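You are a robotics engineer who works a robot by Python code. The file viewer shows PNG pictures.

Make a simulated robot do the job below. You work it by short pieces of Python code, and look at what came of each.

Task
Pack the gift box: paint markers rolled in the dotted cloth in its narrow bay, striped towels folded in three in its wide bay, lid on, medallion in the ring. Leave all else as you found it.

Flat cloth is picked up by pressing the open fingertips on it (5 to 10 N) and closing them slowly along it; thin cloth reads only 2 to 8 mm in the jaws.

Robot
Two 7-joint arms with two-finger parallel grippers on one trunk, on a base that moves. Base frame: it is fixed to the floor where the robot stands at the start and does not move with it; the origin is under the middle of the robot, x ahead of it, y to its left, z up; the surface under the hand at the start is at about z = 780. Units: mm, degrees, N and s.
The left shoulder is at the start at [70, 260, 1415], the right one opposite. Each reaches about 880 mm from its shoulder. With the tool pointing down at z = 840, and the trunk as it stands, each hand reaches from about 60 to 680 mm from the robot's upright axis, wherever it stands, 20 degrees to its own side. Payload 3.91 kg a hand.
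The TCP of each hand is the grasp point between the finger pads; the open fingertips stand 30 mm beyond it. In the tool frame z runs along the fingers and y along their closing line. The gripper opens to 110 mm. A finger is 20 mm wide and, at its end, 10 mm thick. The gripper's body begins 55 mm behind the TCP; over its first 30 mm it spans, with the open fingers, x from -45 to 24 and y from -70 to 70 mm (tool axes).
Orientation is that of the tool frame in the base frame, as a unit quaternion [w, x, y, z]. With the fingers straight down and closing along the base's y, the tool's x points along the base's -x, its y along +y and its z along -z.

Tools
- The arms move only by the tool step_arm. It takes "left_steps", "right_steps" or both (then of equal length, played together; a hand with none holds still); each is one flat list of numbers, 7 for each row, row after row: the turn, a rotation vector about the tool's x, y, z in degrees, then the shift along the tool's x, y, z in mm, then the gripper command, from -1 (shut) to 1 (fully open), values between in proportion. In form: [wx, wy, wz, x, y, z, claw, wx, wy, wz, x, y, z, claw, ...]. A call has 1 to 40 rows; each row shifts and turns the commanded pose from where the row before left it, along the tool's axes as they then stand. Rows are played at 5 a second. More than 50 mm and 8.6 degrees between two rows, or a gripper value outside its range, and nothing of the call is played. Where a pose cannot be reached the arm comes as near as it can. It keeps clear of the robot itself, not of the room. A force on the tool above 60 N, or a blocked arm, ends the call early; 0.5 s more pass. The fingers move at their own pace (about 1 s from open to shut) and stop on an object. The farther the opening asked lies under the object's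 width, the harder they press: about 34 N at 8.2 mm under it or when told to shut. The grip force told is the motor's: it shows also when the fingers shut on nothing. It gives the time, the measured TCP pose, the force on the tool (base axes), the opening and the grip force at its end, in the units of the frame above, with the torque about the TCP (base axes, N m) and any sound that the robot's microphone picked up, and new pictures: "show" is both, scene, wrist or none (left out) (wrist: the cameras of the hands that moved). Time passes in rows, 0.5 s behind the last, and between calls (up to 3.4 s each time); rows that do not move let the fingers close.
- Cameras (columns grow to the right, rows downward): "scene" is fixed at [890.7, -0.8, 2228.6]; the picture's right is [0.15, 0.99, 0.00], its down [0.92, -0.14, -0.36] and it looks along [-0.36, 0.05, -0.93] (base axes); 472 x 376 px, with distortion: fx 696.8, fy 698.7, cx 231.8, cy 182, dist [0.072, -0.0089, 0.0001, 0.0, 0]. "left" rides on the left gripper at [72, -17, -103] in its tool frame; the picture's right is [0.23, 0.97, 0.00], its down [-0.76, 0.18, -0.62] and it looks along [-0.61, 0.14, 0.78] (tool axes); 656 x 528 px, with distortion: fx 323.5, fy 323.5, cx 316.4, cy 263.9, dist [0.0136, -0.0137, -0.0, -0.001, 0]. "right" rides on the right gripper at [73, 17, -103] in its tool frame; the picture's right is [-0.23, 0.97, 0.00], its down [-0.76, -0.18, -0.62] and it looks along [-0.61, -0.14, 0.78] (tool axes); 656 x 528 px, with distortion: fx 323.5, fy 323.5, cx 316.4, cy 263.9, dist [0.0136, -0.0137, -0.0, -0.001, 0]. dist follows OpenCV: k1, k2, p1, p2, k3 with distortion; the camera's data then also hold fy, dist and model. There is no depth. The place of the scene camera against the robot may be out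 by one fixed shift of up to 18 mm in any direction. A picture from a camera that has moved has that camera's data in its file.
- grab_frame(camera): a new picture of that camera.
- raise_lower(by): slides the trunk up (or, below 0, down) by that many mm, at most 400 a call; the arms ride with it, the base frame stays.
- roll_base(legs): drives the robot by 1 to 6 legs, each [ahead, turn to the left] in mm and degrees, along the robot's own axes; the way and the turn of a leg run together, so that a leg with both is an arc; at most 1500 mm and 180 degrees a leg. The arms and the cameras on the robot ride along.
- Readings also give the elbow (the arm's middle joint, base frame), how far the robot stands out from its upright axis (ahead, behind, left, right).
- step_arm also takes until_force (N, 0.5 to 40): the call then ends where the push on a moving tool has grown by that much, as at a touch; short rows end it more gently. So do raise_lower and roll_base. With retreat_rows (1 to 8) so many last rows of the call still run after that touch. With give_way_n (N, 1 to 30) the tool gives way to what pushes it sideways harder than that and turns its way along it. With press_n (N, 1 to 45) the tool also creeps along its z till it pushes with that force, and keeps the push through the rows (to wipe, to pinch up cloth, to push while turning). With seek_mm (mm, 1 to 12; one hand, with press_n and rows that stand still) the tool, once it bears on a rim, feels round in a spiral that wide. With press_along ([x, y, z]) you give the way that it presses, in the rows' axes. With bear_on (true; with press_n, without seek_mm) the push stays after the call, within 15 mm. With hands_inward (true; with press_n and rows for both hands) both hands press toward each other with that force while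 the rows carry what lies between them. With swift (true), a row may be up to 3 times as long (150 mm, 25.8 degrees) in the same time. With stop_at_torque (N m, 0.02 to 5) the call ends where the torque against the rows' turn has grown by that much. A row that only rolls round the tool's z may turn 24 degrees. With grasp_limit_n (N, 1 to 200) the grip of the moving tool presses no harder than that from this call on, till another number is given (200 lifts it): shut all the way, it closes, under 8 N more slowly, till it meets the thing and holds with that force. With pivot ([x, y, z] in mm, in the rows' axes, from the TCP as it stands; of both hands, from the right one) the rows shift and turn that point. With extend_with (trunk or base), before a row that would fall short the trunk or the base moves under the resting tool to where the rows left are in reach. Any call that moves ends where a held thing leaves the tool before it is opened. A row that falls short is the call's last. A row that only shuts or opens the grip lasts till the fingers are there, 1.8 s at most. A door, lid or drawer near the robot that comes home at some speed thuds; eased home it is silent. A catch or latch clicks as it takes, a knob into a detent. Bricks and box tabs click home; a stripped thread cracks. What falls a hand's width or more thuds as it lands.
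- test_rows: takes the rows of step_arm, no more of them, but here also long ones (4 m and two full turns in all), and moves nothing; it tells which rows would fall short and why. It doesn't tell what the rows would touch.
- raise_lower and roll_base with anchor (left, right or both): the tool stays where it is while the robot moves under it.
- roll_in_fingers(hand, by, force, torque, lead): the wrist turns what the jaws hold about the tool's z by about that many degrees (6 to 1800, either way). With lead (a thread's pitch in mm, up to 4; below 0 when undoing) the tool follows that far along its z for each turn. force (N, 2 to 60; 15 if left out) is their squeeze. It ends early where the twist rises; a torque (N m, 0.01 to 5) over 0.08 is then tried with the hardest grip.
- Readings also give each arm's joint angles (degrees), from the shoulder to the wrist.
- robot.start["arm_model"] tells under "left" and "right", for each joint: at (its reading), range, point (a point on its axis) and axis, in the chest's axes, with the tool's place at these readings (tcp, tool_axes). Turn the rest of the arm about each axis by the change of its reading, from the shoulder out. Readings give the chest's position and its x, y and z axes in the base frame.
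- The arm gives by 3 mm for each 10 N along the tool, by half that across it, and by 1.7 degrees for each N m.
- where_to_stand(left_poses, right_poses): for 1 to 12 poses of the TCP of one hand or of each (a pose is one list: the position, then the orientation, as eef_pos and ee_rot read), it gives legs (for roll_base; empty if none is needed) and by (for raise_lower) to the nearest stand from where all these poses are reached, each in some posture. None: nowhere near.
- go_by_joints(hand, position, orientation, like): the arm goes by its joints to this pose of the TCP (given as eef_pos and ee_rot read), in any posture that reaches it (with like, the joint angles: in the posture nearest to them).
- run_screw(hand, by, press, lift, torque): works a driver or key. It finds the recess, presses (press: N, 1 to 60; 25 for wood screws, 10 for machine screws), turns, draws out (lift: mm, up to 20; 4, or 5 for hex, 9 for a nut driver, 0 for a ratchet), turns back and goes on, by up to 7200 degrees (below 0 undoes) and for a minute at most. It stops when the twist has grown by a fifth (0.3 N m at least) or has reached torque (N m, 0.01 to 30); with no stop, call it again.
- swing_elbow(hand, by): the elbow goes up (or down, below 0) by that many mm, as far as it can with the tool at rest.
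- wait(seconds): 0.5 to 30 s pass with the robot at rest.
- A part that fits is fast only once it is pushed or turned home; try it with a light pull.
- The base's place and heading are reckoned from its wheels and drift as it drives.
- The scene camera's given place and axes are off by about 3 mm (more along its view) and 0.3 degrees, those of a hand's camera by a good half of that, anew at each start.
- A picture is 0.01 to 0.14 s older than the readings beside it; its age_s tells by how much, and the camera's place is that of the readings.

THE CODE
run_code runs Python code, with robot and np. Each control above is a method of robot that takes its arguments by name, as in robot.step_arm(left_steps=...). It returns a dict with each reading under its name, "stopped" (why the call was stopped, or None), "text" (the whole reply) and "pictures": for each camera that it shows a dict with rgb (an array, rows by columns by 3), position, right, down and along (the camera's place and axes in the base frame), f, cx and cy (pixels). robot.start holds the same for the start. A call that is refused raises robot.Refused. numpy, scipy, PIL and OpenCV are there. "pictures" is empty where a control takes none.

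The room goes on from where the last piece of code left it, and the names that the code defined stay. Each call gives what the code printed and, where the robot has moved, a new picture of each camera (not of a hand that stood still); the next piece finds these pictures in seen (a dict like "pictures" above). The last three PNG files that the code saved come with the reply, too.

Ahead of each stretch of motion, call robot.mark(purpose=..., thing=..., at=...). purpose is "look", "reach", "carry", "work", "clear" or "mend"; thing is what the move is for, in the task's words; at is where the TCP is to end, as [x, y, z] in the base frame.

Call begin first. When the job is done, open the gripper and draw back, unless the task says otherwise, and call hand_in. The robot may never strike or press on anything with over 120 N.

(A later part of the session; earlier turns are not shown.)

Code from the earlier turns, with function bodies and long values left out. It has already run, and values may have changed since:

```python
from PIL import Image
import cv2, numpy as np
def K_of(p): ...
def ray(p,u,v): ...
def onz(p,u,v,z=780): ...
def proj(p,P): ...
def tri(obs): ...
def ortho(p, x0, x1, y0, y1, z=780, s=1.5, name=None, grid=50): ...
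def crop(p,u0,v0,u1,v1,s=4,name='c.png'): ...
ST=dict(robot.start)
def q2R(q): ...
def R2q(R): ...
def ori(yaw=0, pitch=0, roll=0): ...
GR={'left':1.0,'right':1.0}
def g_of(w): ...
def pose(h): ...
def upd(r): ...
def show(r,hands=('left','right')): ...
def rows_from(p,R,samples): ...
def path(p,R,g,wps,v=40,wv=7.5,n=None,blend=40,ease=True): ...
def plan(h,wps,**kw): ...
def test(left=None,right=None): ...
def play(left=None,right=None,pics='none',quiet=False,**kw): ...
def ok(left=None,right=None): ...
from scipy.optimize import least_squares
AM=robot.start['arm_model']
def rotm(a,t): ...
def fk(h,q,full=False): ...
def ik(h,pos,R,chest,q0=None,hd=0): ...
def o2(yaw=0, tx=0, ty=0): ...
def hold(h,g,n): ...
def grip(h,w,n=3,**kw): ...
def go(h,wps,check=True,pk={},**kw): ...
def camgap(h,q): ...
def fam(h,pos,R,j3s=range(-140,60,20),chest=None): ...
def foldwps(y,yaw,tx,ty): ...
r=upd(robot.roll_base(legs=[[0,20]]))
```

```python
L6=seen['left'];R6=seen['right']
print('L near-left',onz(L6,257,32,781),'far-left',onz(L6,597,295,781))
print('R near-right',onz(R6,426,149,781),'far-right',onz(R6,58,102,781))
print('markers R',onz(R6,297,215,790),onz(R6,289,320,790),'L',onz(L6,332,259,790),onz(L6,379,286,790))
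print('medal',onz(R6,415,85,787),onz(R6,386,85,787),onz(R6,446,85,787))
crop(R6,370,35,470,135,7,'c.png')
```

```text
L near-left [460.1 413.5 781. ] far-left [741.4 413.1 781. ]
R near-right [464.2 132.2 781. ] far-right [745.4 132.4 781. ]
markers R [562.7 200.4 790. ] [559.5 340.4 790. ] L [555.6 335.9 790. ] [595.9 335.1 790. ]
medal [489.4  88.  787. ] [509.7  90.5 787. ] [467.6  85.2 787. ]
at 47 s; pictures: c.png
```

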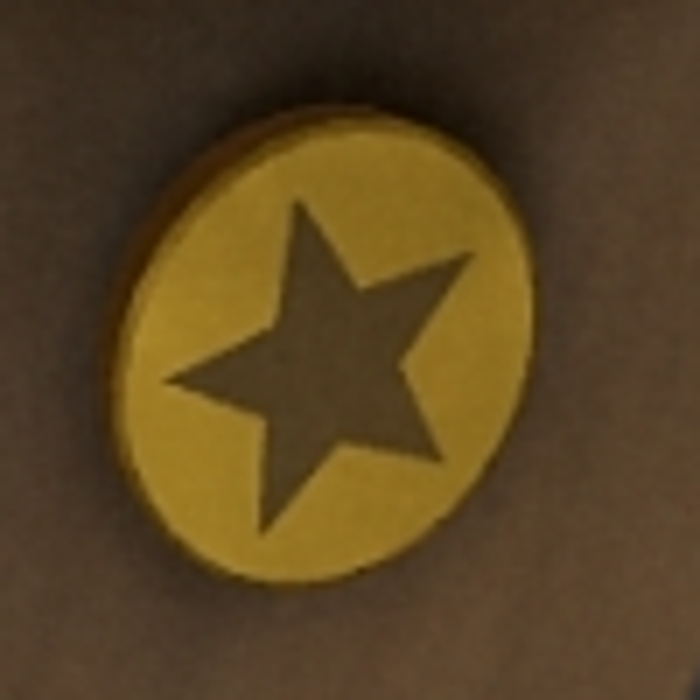

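```python
robot.mark(purpose='reach',thing='dotted cloth',at=[490,362,812])
sr=plan('right',[([497,176,870],o2(93),g_of(40)),([490,182,835],o2(90)),([490,182,814],o2(90))],v=25,n=9)
sl=plan('left',[([492,362,845],o2(-88),g_of(40)),([490,362,830],o2(-90)),([490,362,814],o2(-90))],v=25,n=9)
t=ok(left=sl,right=sr);print(t)
if 'every row' in t:
    r=play(left=sl,right=sr)
    robot.mark(purpose='work',thing='dotted cloth',at=[508,362,810])
    r=upd(robot.step_arm(left_steps=[0,0,0,0,0,0,g_of(40)]*3,right_steps=[0,0,0,0,0,0,g_of(40)]*3,press_n=7));show(r);print(r['text'])
```

```text
every row is in reach
t 49.6 stopped: None
left [490.3, 361.9, 813.6] z [-0.0, 0.0, -1.0] y [1.0, 0.0, -0.004] F [0.2, -0.5, 0.3] T [0.07, 0.03, 0.0] w 40.5 gf 0.1 J [48.2, 16.5, -108.1, 96.6, -63.0, -42.9, 55.3]
right [490.2, 182.0, 813.5] z [-0.0, -0.0, -1.0] y [-1.0, -0.003, 0.004] F [-0.9, -0.1, 1.0] T [0.02, -0.11, 0.01] w 40.5 gf 0.0 J [-3.8, 7.9, -65.6, 98.6, 51.4, -90.0, -55.0]
t 51.1 stopped: None
left [490.4, 361.9, 811.0] z [-0.0, 0.0, -1.0] y [1.0, 0.001, 0.0] F [-0.9, 0.5, 10.0] T [0.1, -0.01, 0.02] w 40.2 gf 0.0 J [48.0, 16.5, -108.2, 96.0, -62.1, -43.0, 54.5]
right [489.5, 181.9, 811.3] z [0.0, 0.0, -1.0] y [-1.0, 0.0, 0.0] F [-0.2, -0.1, 4.5] T [0.02, -0.04, 0.0] w 39.3 gf 0.1 J [-4.2, 7.6, -65.1, 98.2, 51.2, -89.2, -55.1]
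left_mean force [-0.39, 0.41, 6.38]
right_mean force [0.04, -0.3, 3.04]
clock: 51.1
left_eef_pos: [490.4, 361.9, 811.0]
left_ee_rot: [-0.001, 0.707, 0.708, 0.001]
left_wrist_force: [-0.9, 0.5, 10.0]
left_mean force: [-0.39, 0.41, 6.38]
left_torque: [0.1, -0.01, 0.02]
left_width: 40.2
left_grip_force: 0.0
left_joint angles: [48.0, 16.5, -108.2, 96.0, -62.1, -43.0, 54.5]
left_elbow: [456.0, 589.0, 1158.0]
right_eef_pos: [489.5, 181.9, 811.3]
right_ee_rot: [0.0, -0.707, 0.707, 0.0]
right_wrist_force: [-0.2, -0.1, 4.5]
right_mean force: [0.04, -0.3, 3.04]
right_torque: [0.02, -0.04, 0.0]
right_width: 39.3
right_grip_force: 0.1
right_joint angles: [-4.2, 7.6, -65.1, 98.2, 51.2, -89.2, -55.1]
right_elbow: [411.0, -93.0, 1035.0]
left joints allow a turn about the tool's z of: [240.0, -140.0]
right joints allow a turn about the tool's z of: [260.0, -220.0]
trunk travel left (down, up): [-924.0, 16.0]
robot x, y, heading: [259.2, 152.4, 20.8]
stands out: [410.0, 280.0, 410.0, 350.0]
chest position: [258.6, 151.0, 1414.1]
chest axes: [[0.9353, 0.354, 0.0007], [-0.354, 0.9353, -0.0001], [-0.0007, -0.0002, 1.0]]
at 51 s; pictures: scene, right, left
```

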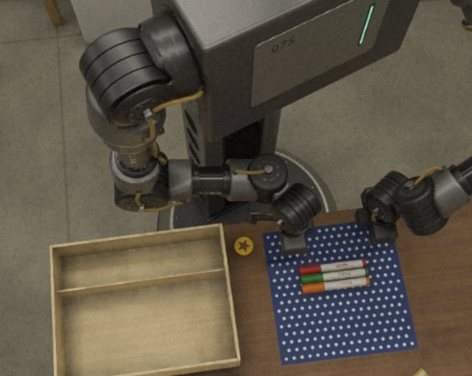

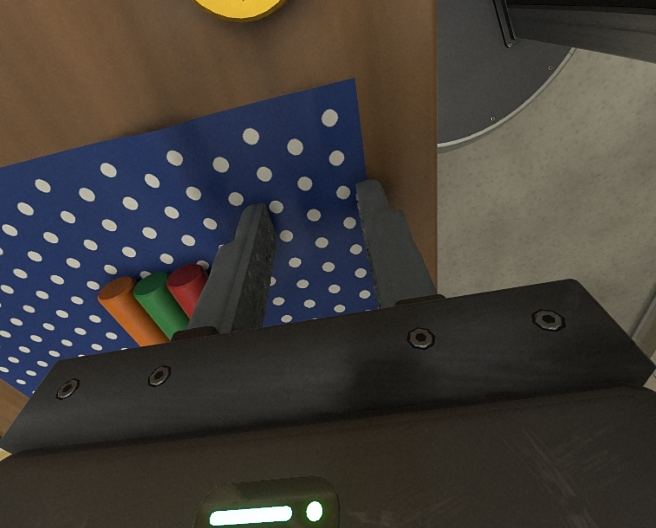

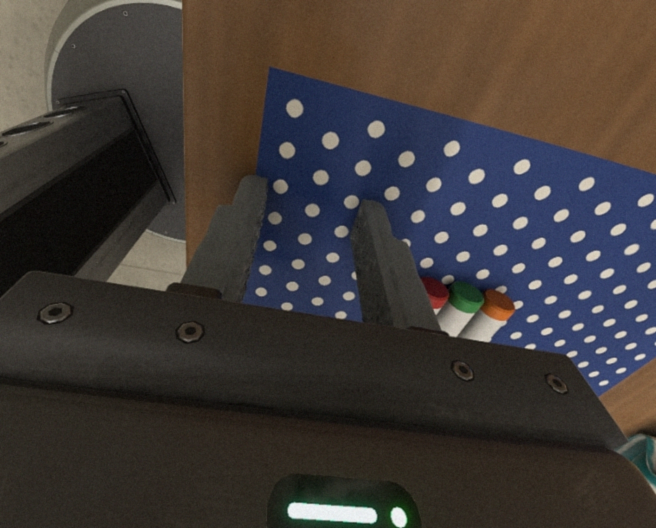

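```python
ws=[35,30,25,20,15,10,5,0,0]
L=[];Rr=[]
for i,w in enumerate(ws):
    d=2.3 if 0<i else 0
    L+=[0,0,0,0,d,0,g_of(w)];Rr+=[0,0,0,0,-d,0,g_of(w)]
r=upd(robot.step_arm(left_steps=L,right_steps=Rr,press_n=7));GR['left']=GR['right']=-1;show(r)
```

```text
t 53.8 stopped: None
left [507.2, 361.2, 811.0] z [0.0, -0.0, -1.0] y [1.0, 0.003, 0.001] F [-1.6, -0.2, 6.5] T [0.07, 0.05, 0.0] w 1.6 gf 34.2 J [48.8, 15.6, -107.3, 93.5, -61.9, -41.1, 52.8]
right [506.9, 181.5, 811.3] z [-0.0, -0.0, -1.0] y [-1.0, -0.006, 0.003] F [-2.5, -0.5, 7.2] T [0.0, -0.12, 0.01] w 1.6 gf 33.8 J [-4.5, 6.9, -60.9, 97.7, 49.2, -89.3, -57.6]
at 54 s; pictures: scene, right, left
```

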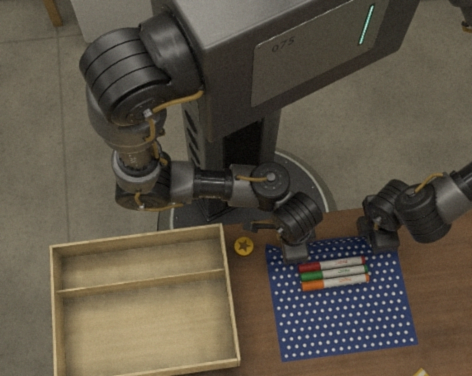

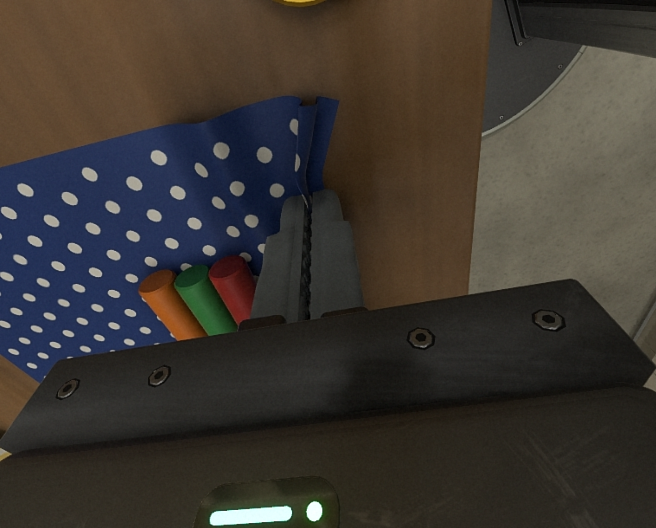

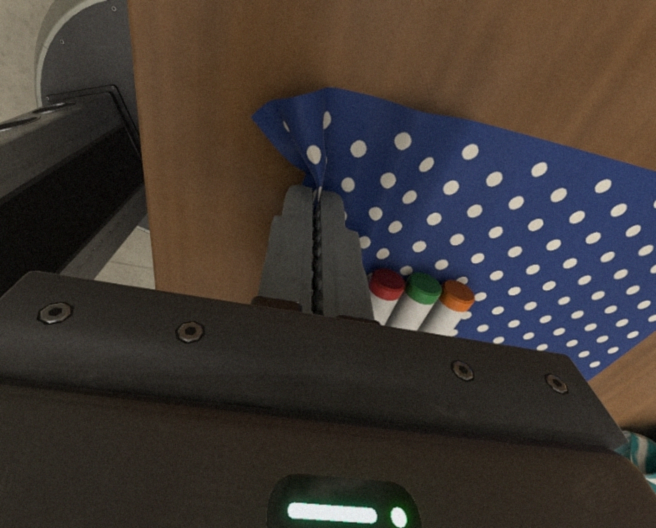

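```python
L7=seen['left'];R7=seen['right']
print('markers R',onz(R7,231,270,790),onz(R7,158,284,790),'L',onz(L7,387,282,790),onz(L7,457,295,790))
def tipw(tip,R,g=None): return (np.array(tip,float)-30*R.apply([0,0,1]),R,g)
x1=557
def arc1(y,yaw):
    pts=[(x1-47,798,0),(x1-36,815,-3),(x1-11,826,-12),(x1+10,819,-22),(x1+21,807,-30)]
    return [tipw([x,y,z],o2(yaw,tx)) for x,z,tx in pts]
sl=plan('left',arc1(361.5,-90),v=12,n=12,blend=10);sr=plan('right',arc1(181.5,90),v=12,n=12,blend=10)
t=ok(left=sl,right=sr);print(t)
if 'every row' in t:
    robot.mark(purpose='work',thing='dotted cloth',at=[float(v) for v in sl[-1][0]])
    r=play(left=sl,right=sr)
```

```text
markers R [555.  200.6 790. ] [595.2 201.  790. ] L [550.6 335.  790. ] [589.9 334.7 790. ]
every row is in reach
t 56.7 stopped: None
left [594.2, 361.2, 831.1] z [-0.5, 0.01, -0.87] y [0.867, 0.0, -0.498] F [0.2, -0.2, 0.1] T [0.0, -0.01, 0.01] w 1.6 gf 33.7 J [60.0, -12.4, -126.4, 39.5, -73.4, 19.8, 36.7]
right [594.2, 181.1, 831.2] z [-0.49, -0.0, -0.87] y [-0.87, 0.004, 0.494] F [0.0, 0.1, 1.5] T [0.0, -0.12, -0.04] w 1.6 gf 34.4 J [5.2, -7.0, -25.0, 79.5, 44.6, -114.8, -87.7]
at 57 s; pictures: scene, right, left
```

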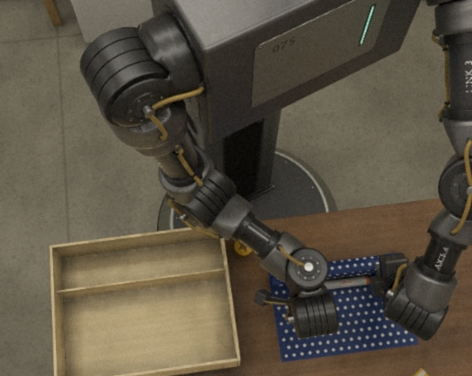

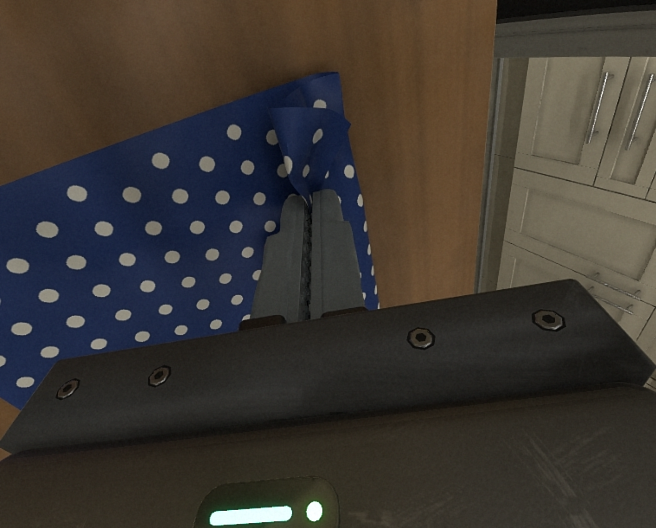

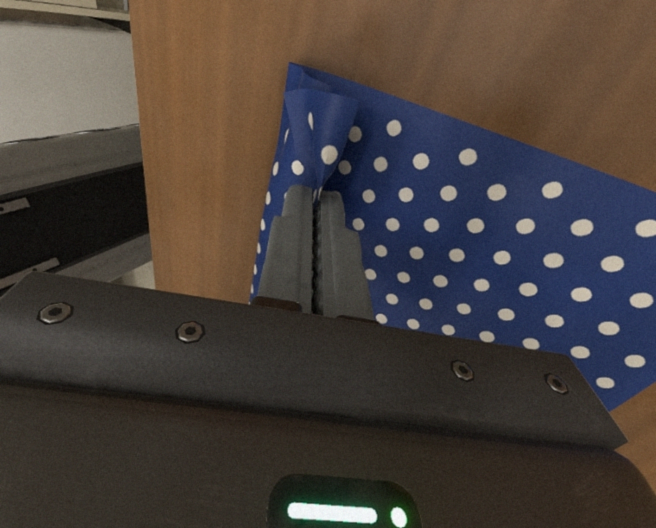

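```python
crop(seen['scene'],255,230,445,376,7,'c.png')
crop(seen['left'],220,40,460,340,3,'c2.png');crop(seen['right'],200,40,440,340,3,'c3.png')
print(onz(seen['left'],289,63,783),onz(seen['right'],338,72,783))
print(onz(seen['scene'],283,361,781),onz(seen['scene'],418,343,781))
```

```text
[539.7 412.1 783. ] [542.4 135.  783. ]
[731.3 127.3 781. ] [735.3 404.3 781. ]
at 57 s; pictures: c.png, c2.png, c3.png
```

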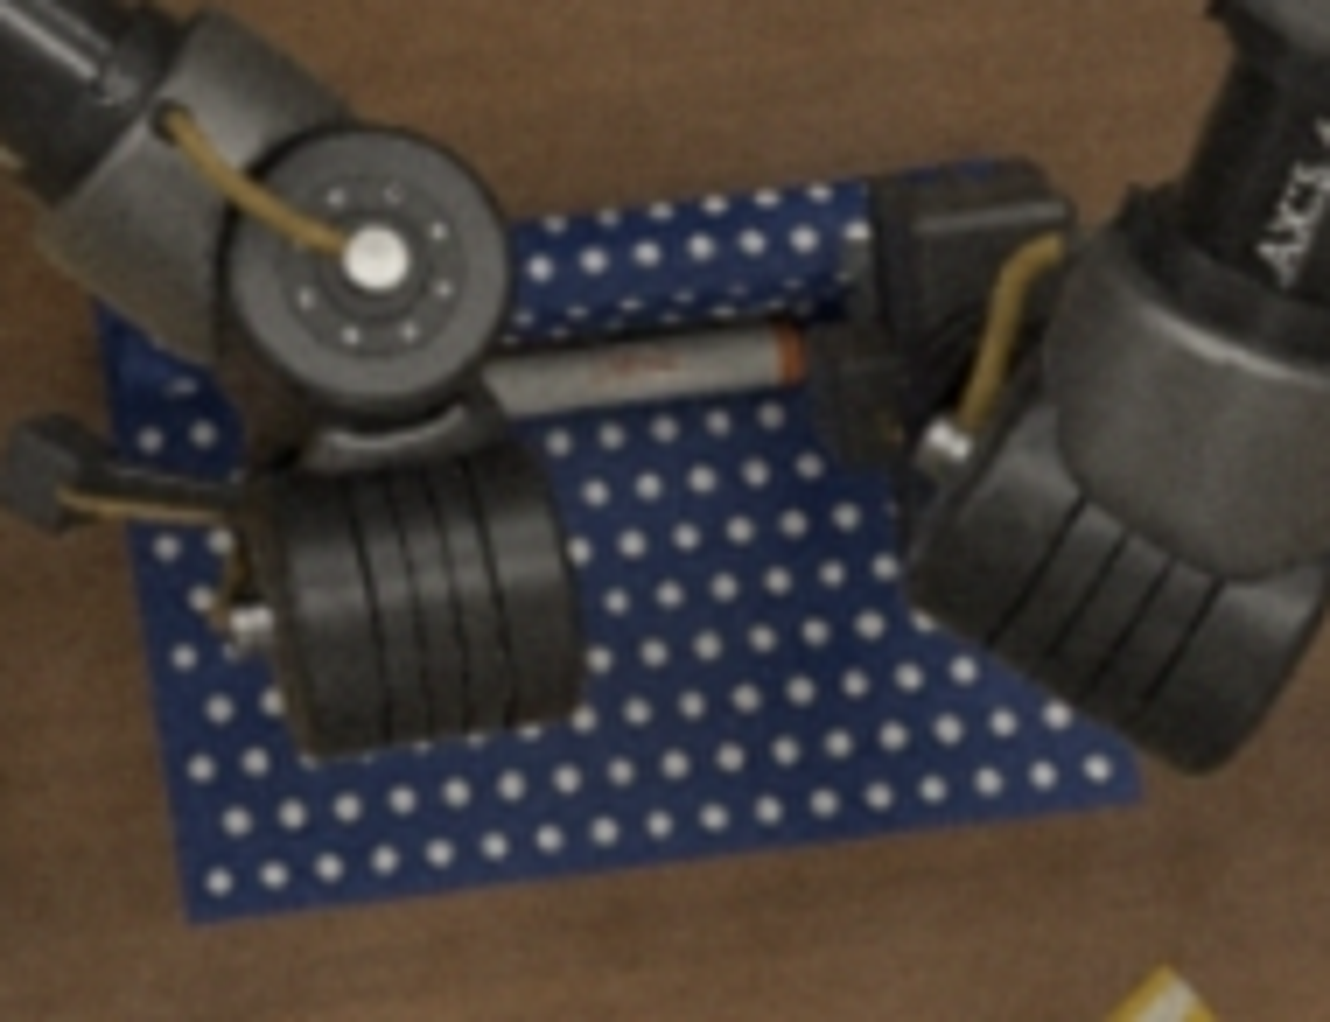

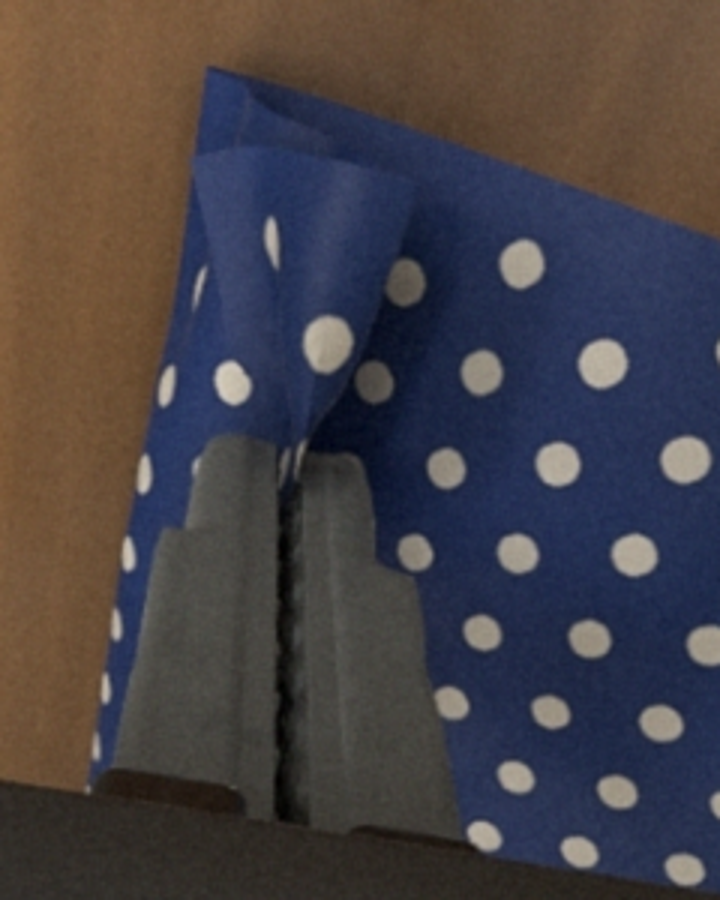

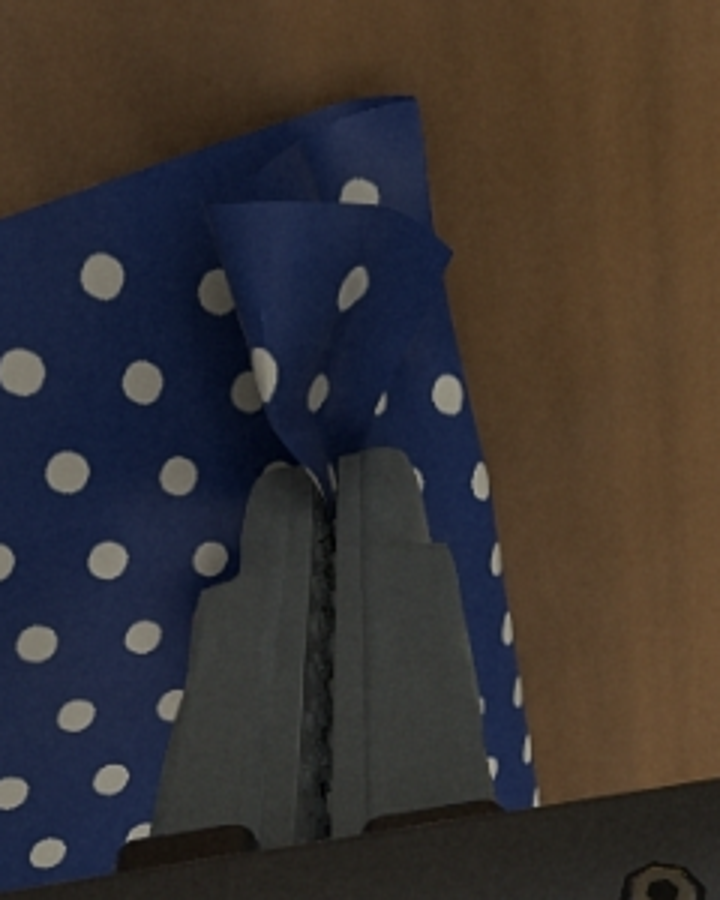

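```python
def rel1(y,yaw):
    return [tipw([592,y,806],o2(yaw,-30),g_of(14)),tipw([612,y,806],o2(yaw,-24),g_of(28)),tipw([640,y,820],o2(yaw,-12),g_of(36)),tipw([680,y,850],o2(yaw,0),g_of(36))]
sl=plan('left',rel1(361.5,-90),v=12,n=12,blend=10);sr=plan('right',rel1(181.5,90),v=12,n=12,blend=10)
t=ok(left=sl,right=sr);print(t)
if 'every row' in t:
    robot.mark(purpose='clear',thing='dotted cloth',at=[float(v) for v in sl[-1][0]])
    r=play(left=sl,right=sr)
    crop(robot.grab_frame(camera='scene')['pictures']['scene'],255,230,445,376,7,'c.png')
```

```text
every row is in reach
t 60.1 stopped: None
left [680.6, 362.3, 879.1] z [-0.01, -0.01, -1.0] y [1.0, -0.003, -0.01] F [0.2, 0.0, 0.1] T [0.01, 0.03, 0.0] w 34.5 gf 0.1 J [68.7, 1.8, -114.3, 72.0, -60.1, -12.3, 50.6]
right [680.4, 181.3, 879.7] z [-0.01, 0.01, -1.0] y [-1.0, 0.003, 0.008] F [-0.5, 0.4, 0.3] T [-0.06, -0.07, 0.01] w 35.0 gf 0.0 J [9.7, 4.7, -42.4, 95.2, 49.0, -104.1, -75.5]
at 60 s; pictures: scene, right, left, c.png
```

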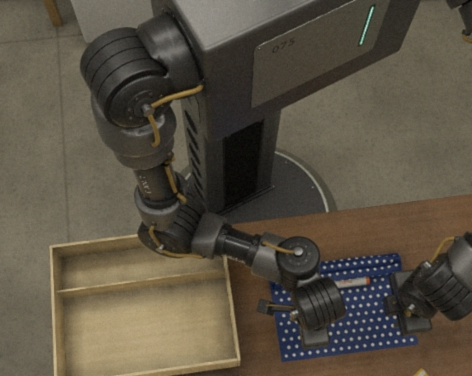

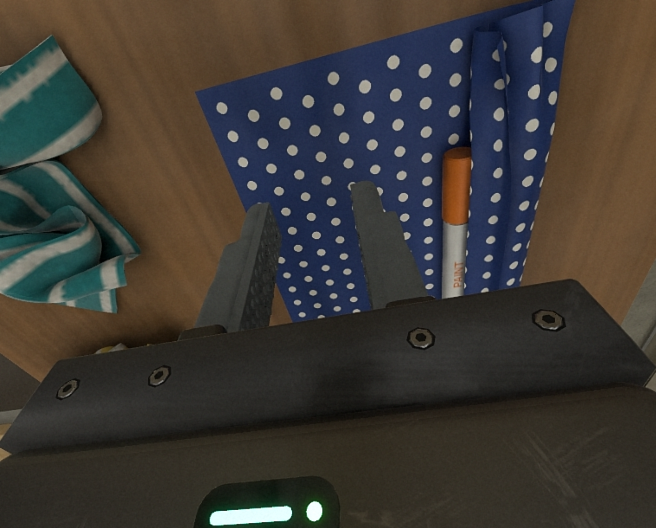

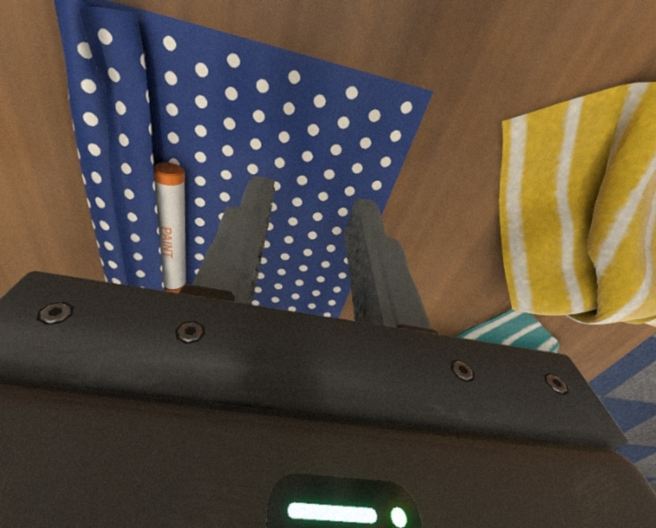

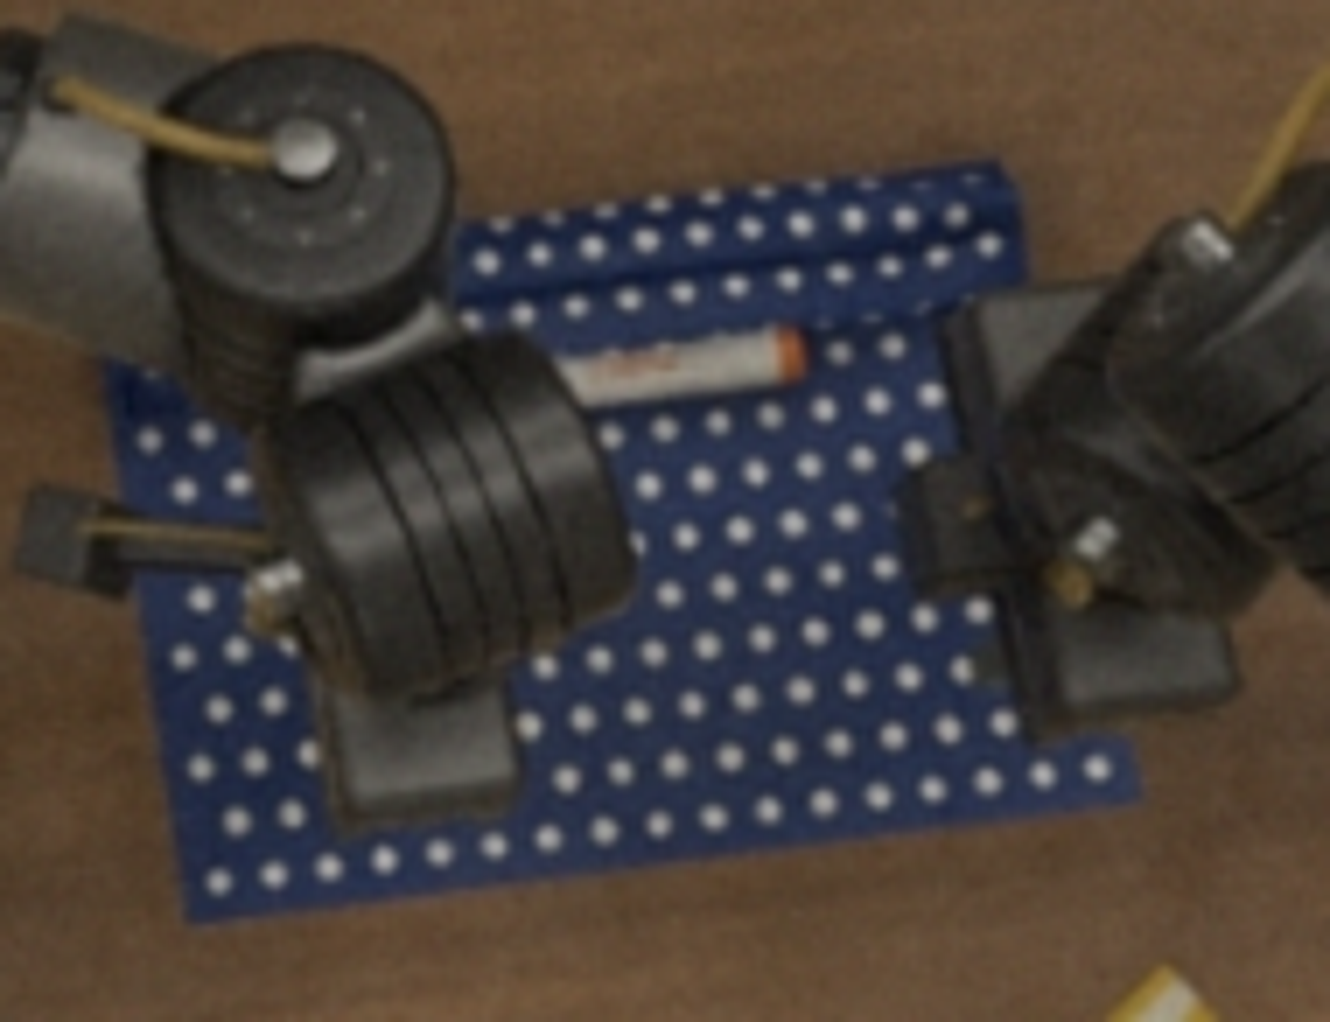

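```python
L8=seen['left'];R8=seen['right']
crop(R8,400,0,600,300,4,'c.png');crop(L8,30,0,230,300,4,'c2.png')
a=ortho(R8,500,760,100,300,z=797,s=4,grid=20);b=ortho(L8,500,760,240,440,z=797,s=4,grid=20)
Image.fromarray(np.hstack([a,b])).save('o.png')
```

```text
at 60 s; pictures: c.png, c2.png, o.png
```

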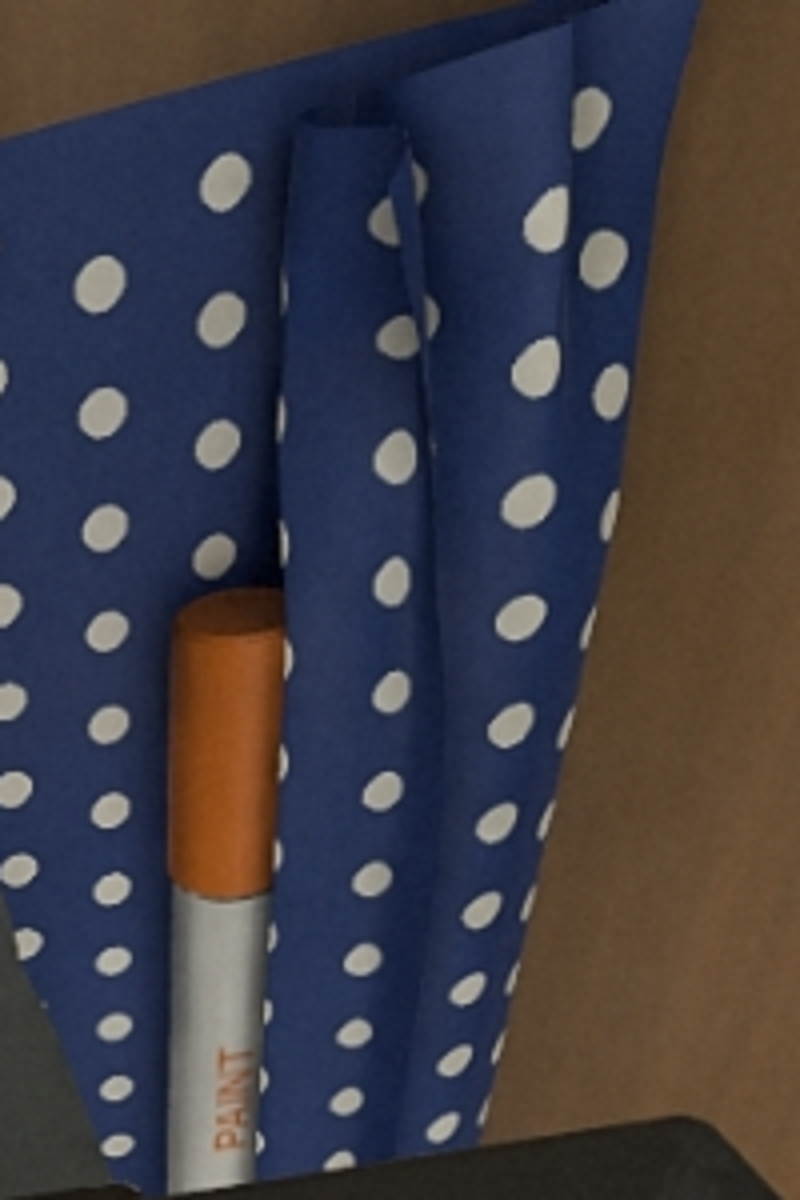

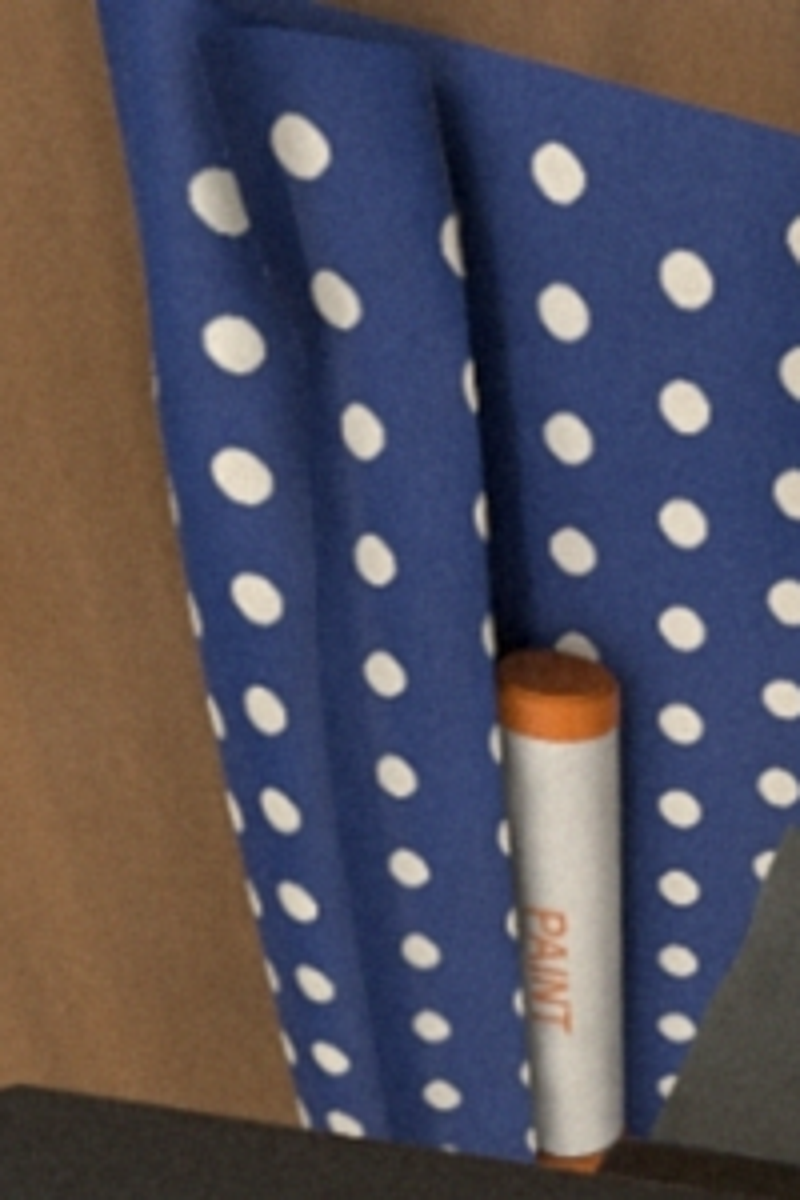

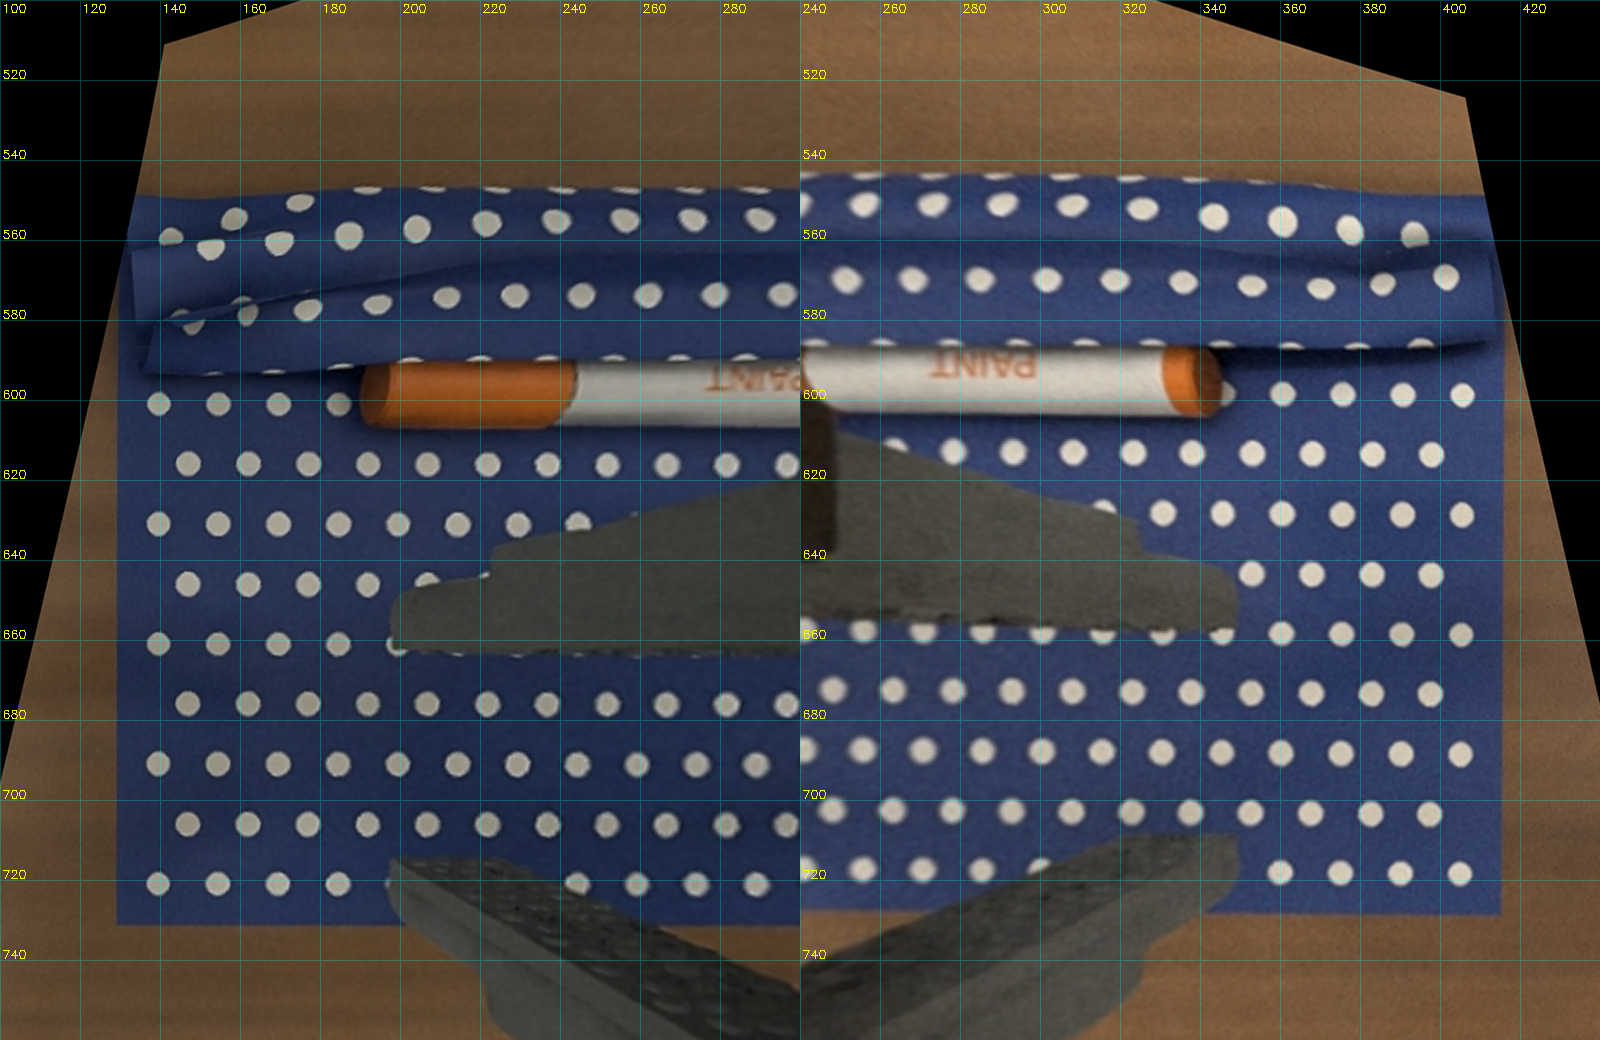

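```python
def ROL(h,x,z,g=-1,lean=12):
    return tipw([x,222 if h=='right' else 316,z],o2(90 if h=='right' else -90,0,lean if h=='right' else -lean),g)
S={h:plan(h,[ROL(h,585,835,-1),ROL(h,572,822),ROL(h,572,807)],v=22,n=9,blend=15) for h in('left','right')}
T={h:plan(h,[ROL(h,585,835,-1),ROL(h,572,822),ROL(h,572,803),ROL(h,770,803)],v=22) for h in('left','right')}
print(ok(**T))
t=ok(**S);print(t)
if 'every row' in t:
    robot.mark(purpose='reach',thing='dotted cloth',at=[572,322,835])
    r=play(**S)
```

```text
every row is in reach
every row is in reach
t 62.4 stopped: None
left [572.6, 321.7, 835.3] z [0.0, -0.2, -0.98] y [1.0, 0.005, 0.002] F [0.0, -0.1, 0.0] T [0.02, 0.01, 0.0] w 0.0 gf 26.2 J [58.2, 11.8, -113.3, 89.3, -48.5, -23.7, 50.2]
right [571.8, 215.7, 835.5] z [0.0, 0.21, -0.98] y [-1.0, 0.002, -0.001] F [-0.6, -0.3, 0.2] T [0.03, -0.08, 0.0] w 0.0 gf 26.5 J [-10.8, -8.3, -31.9, 99.1, 45.0, -82.6, -84.8]
at 62 s; pictures: scene, right, left
```

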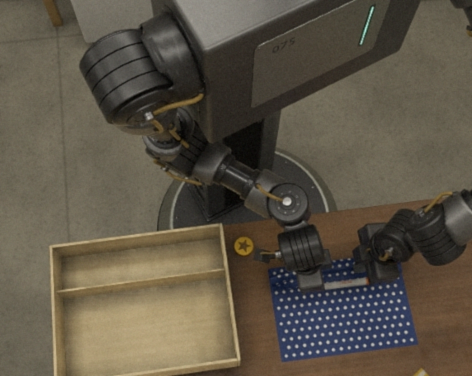

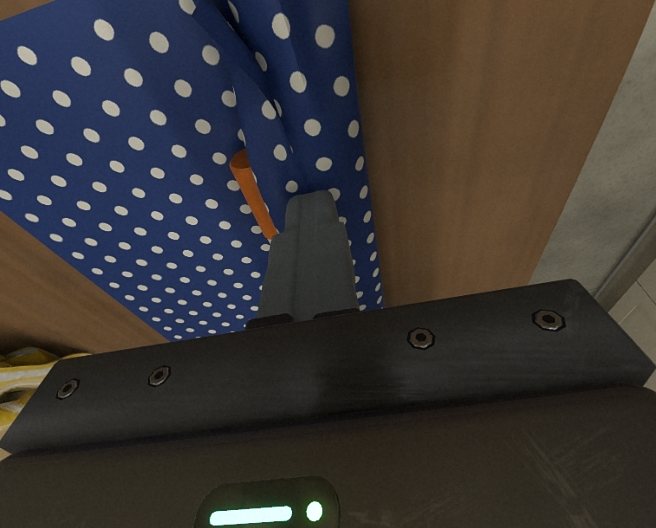

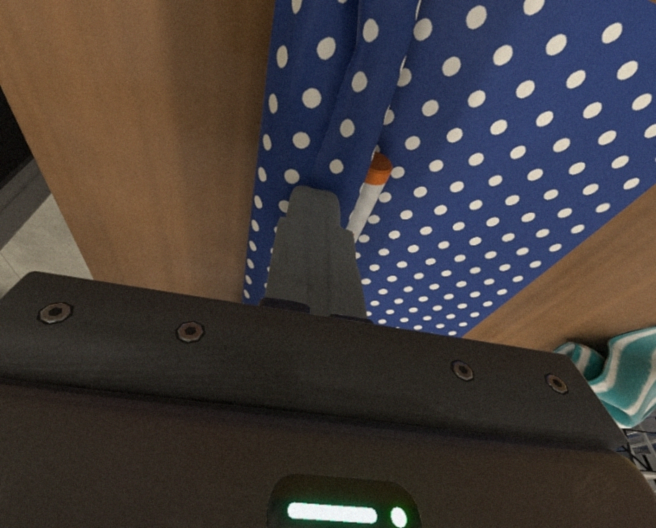

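```python
def stroke(ds,press=None,g=-1,**kw):
    L=[];Rr=[]
    for d in ds: L+=[0,0,0,0,d,0,g];Rr+=[0,0,0,0,-d,0,g]
    if press: kw['press_n']=press
    r=upd(robot.step_arm(left_steps=L,right_steps=Rr,**kw));show(r);return r
robot.mark(purpose='work',thing='dotted cloth',at=[617,322,832])
r=stroke([0,0,0,3,6,6,6,6,6,6,6],press=3)
crop(robot.grab_frame(camera='scene')['pictures']['scene'],255,230,445,376,7,'c.png')
```

```text
t 64.3 stopped: stopped in row 8 (right hand): the arm was blocked (upper arm on the robot's body); the commanded pose is now the measured one
left [586.8, 321.3, 832.0] z [0.0, -0.2, -0.98] y [1.0, 0.006, 0.002] F [0.3, -0.1, 0.9] T [-0.02, 0.0, 0.0] w 0.0 gf 26.6 J [58.3, 10.6, -112.8, 85.8, -48.4, -21.7, 48.6]
right [586.2, 214.7, 832.5] z [0.01, 0.2, -0.98] y [-1.0, 0.002, -0.005] F [-0.6, -0.3, 1.5] T [0.07, -0.13, -0.01] w 0.0 gf 26.5 J [-9.8, -9.4, -28.8, 97.5, 42.8, -82.4, -85.7]
at 65 s; hardest press of base, trunk or arm so far: 60 N; pictures: scene, right, left, c.png
```

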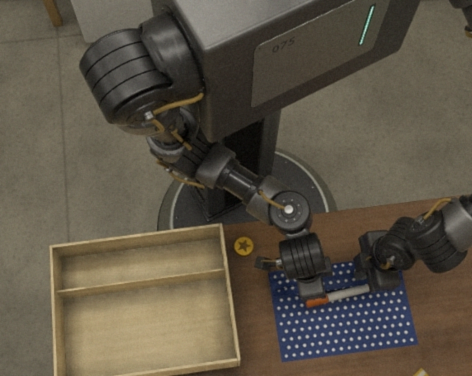

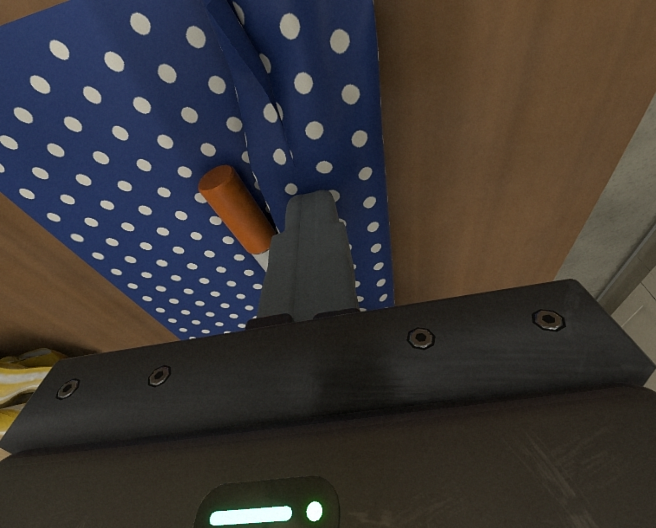

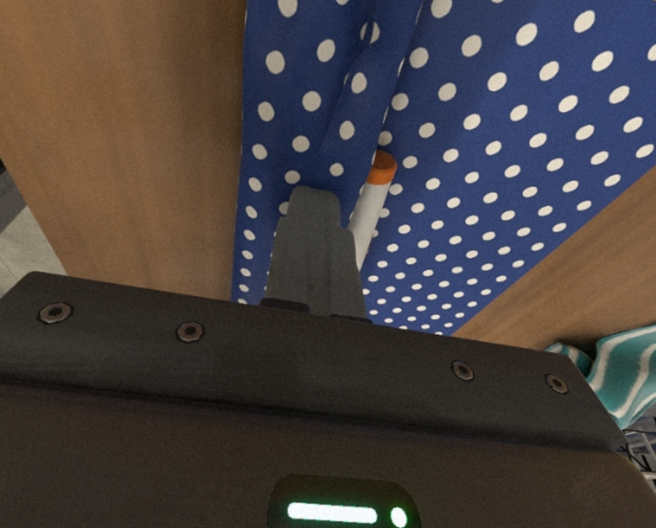

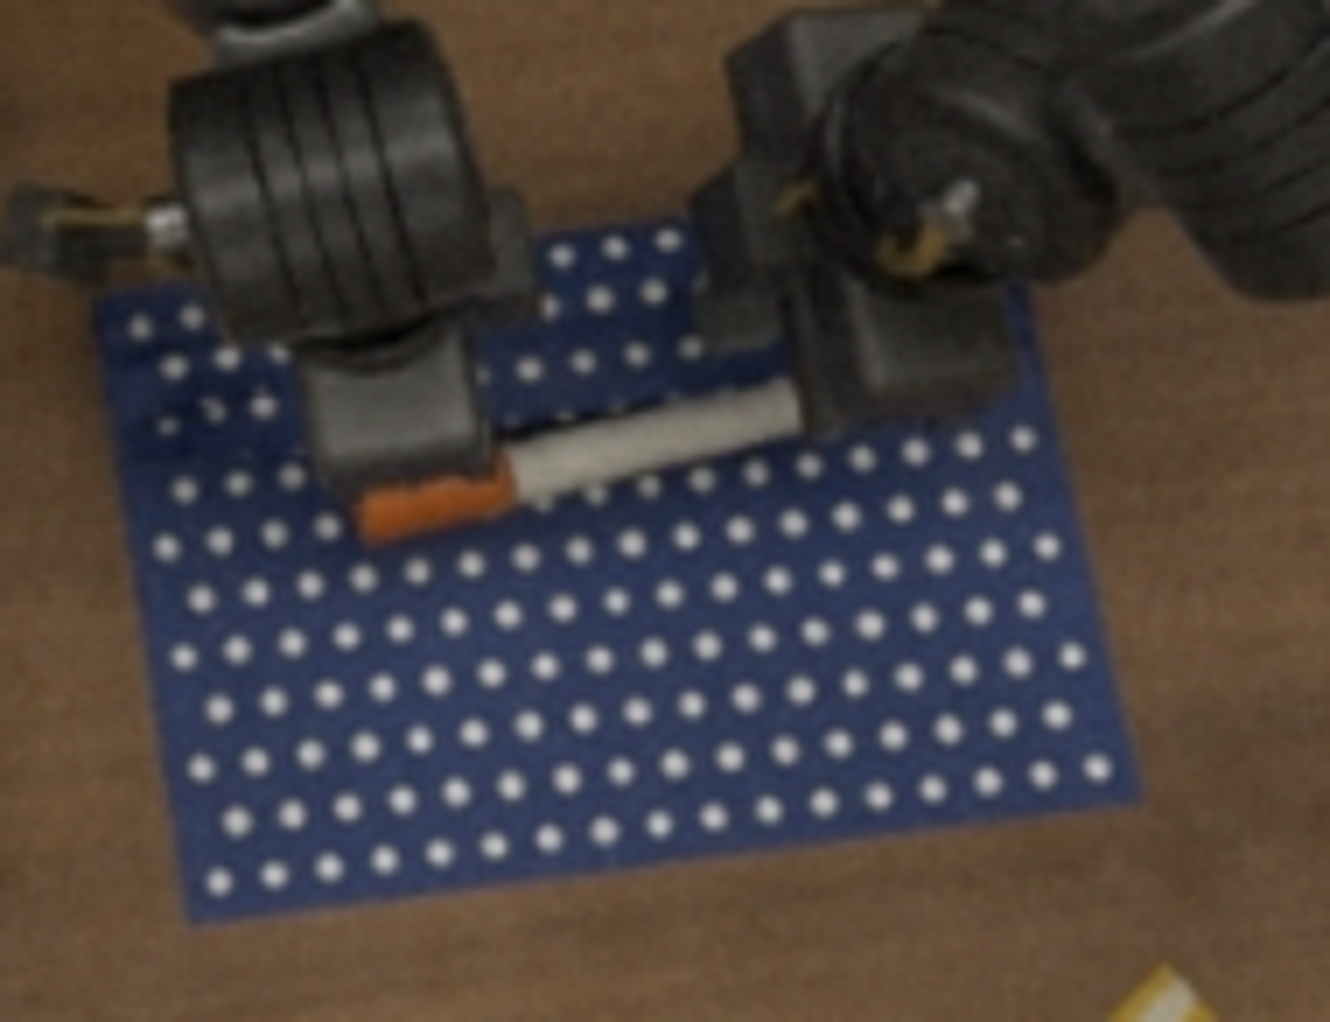

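```python
L9=seen['left'];R9=seen['right']
print('orange',onz(R9,219,180,790),onz(R9,258,243,790),onz(L9,383,163,790),onz(L9,362,226,790))
p,R=pose('right');print(ST['right_elbow'])
fam('right',p,R,range(-130,-20,15))
p2,R2_,_=ROL('right',680,803);print(p2);fam('right',p2,R2_,range(-130,-20,15))
a=ortho(R9,520,680,120,300,z=799,s=4,grid=20);b=ortho(L9,520,680,240,420,z=799,s=4,grid=20)
Image.fromarray(np.hstack([a,b])).save('o.png')
```

```text
orange [628.  202.7 790. ] [625.8 247.4 790. ] [611.1 340.1 790. ] [614.8 301.7 790. ]
[356.0, -8.0, 1044.0]
    [63, 8, -130, 98, -36, -35, 101] gap 114 elbow [ 658. -138. 1228.]
    [55, 14, -115, 97, -45, -39, 92] gap 114 elbow [ 628. -173. 1189.]
    [46, 18, -100, 96, -53, -44, 84] gap 114 elbow [ 591. -194. 1153.]
    [37, 19, -85, 95, -60, -50, 75] gap 114 elbow [ 551. -202. 1120.]
    [27, 18, -70, 95, -65, -56, 66] gap 114 elbow [ 507. -198. 1091.]
    [18, 15, -55, 94, -70, -62, 56] gap 114 elbow [ 463. -183. 1066.]
    [10, 10, -40, 93, -72, -70, 44] gap 114 elbow [ 416. -156. 1047.]
    [-10, -5, -25, 100, 4, -84, -49] gap 103 elbow [ 288.  -65. 1039.]
[680.  215.8 832.3]
    [68, 12, -130, 88, -32, -21, 92] gap 114 elbow [ 669. -162. 1255.]
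    [61, 17, -115, 87, -41, -25, 83] gap 114 elbow [ 645. -190. 1220.]
    [52, 20, -100, 86, -49, -31, 75] gap 114 elbow [ 617. -207. 1186.]
    [44, 20, -85, 84, -56, -37, 66] gap 114 elbow [ 586. -212. 1154.]
    [36, 20, -70, 83, -62, -43, 58] gap 114 elbow [ 553. -208. 1124.]
    [28, 17, -55, 82, -67, -51, 49] gap 114 elbow [ 519. -194. 1097.]
    [21, 12, -40, 81, -71, -59, 39] gap 114 elbow [ 485. -171. 1074.]
    [15, 6, -25, 81, -71, -69, 26] gap 112 elbow [ 451. -137. 1056.]
at 65 s; hardest press of base, trunk or arm so far: 60 N; pictures: o.png
```

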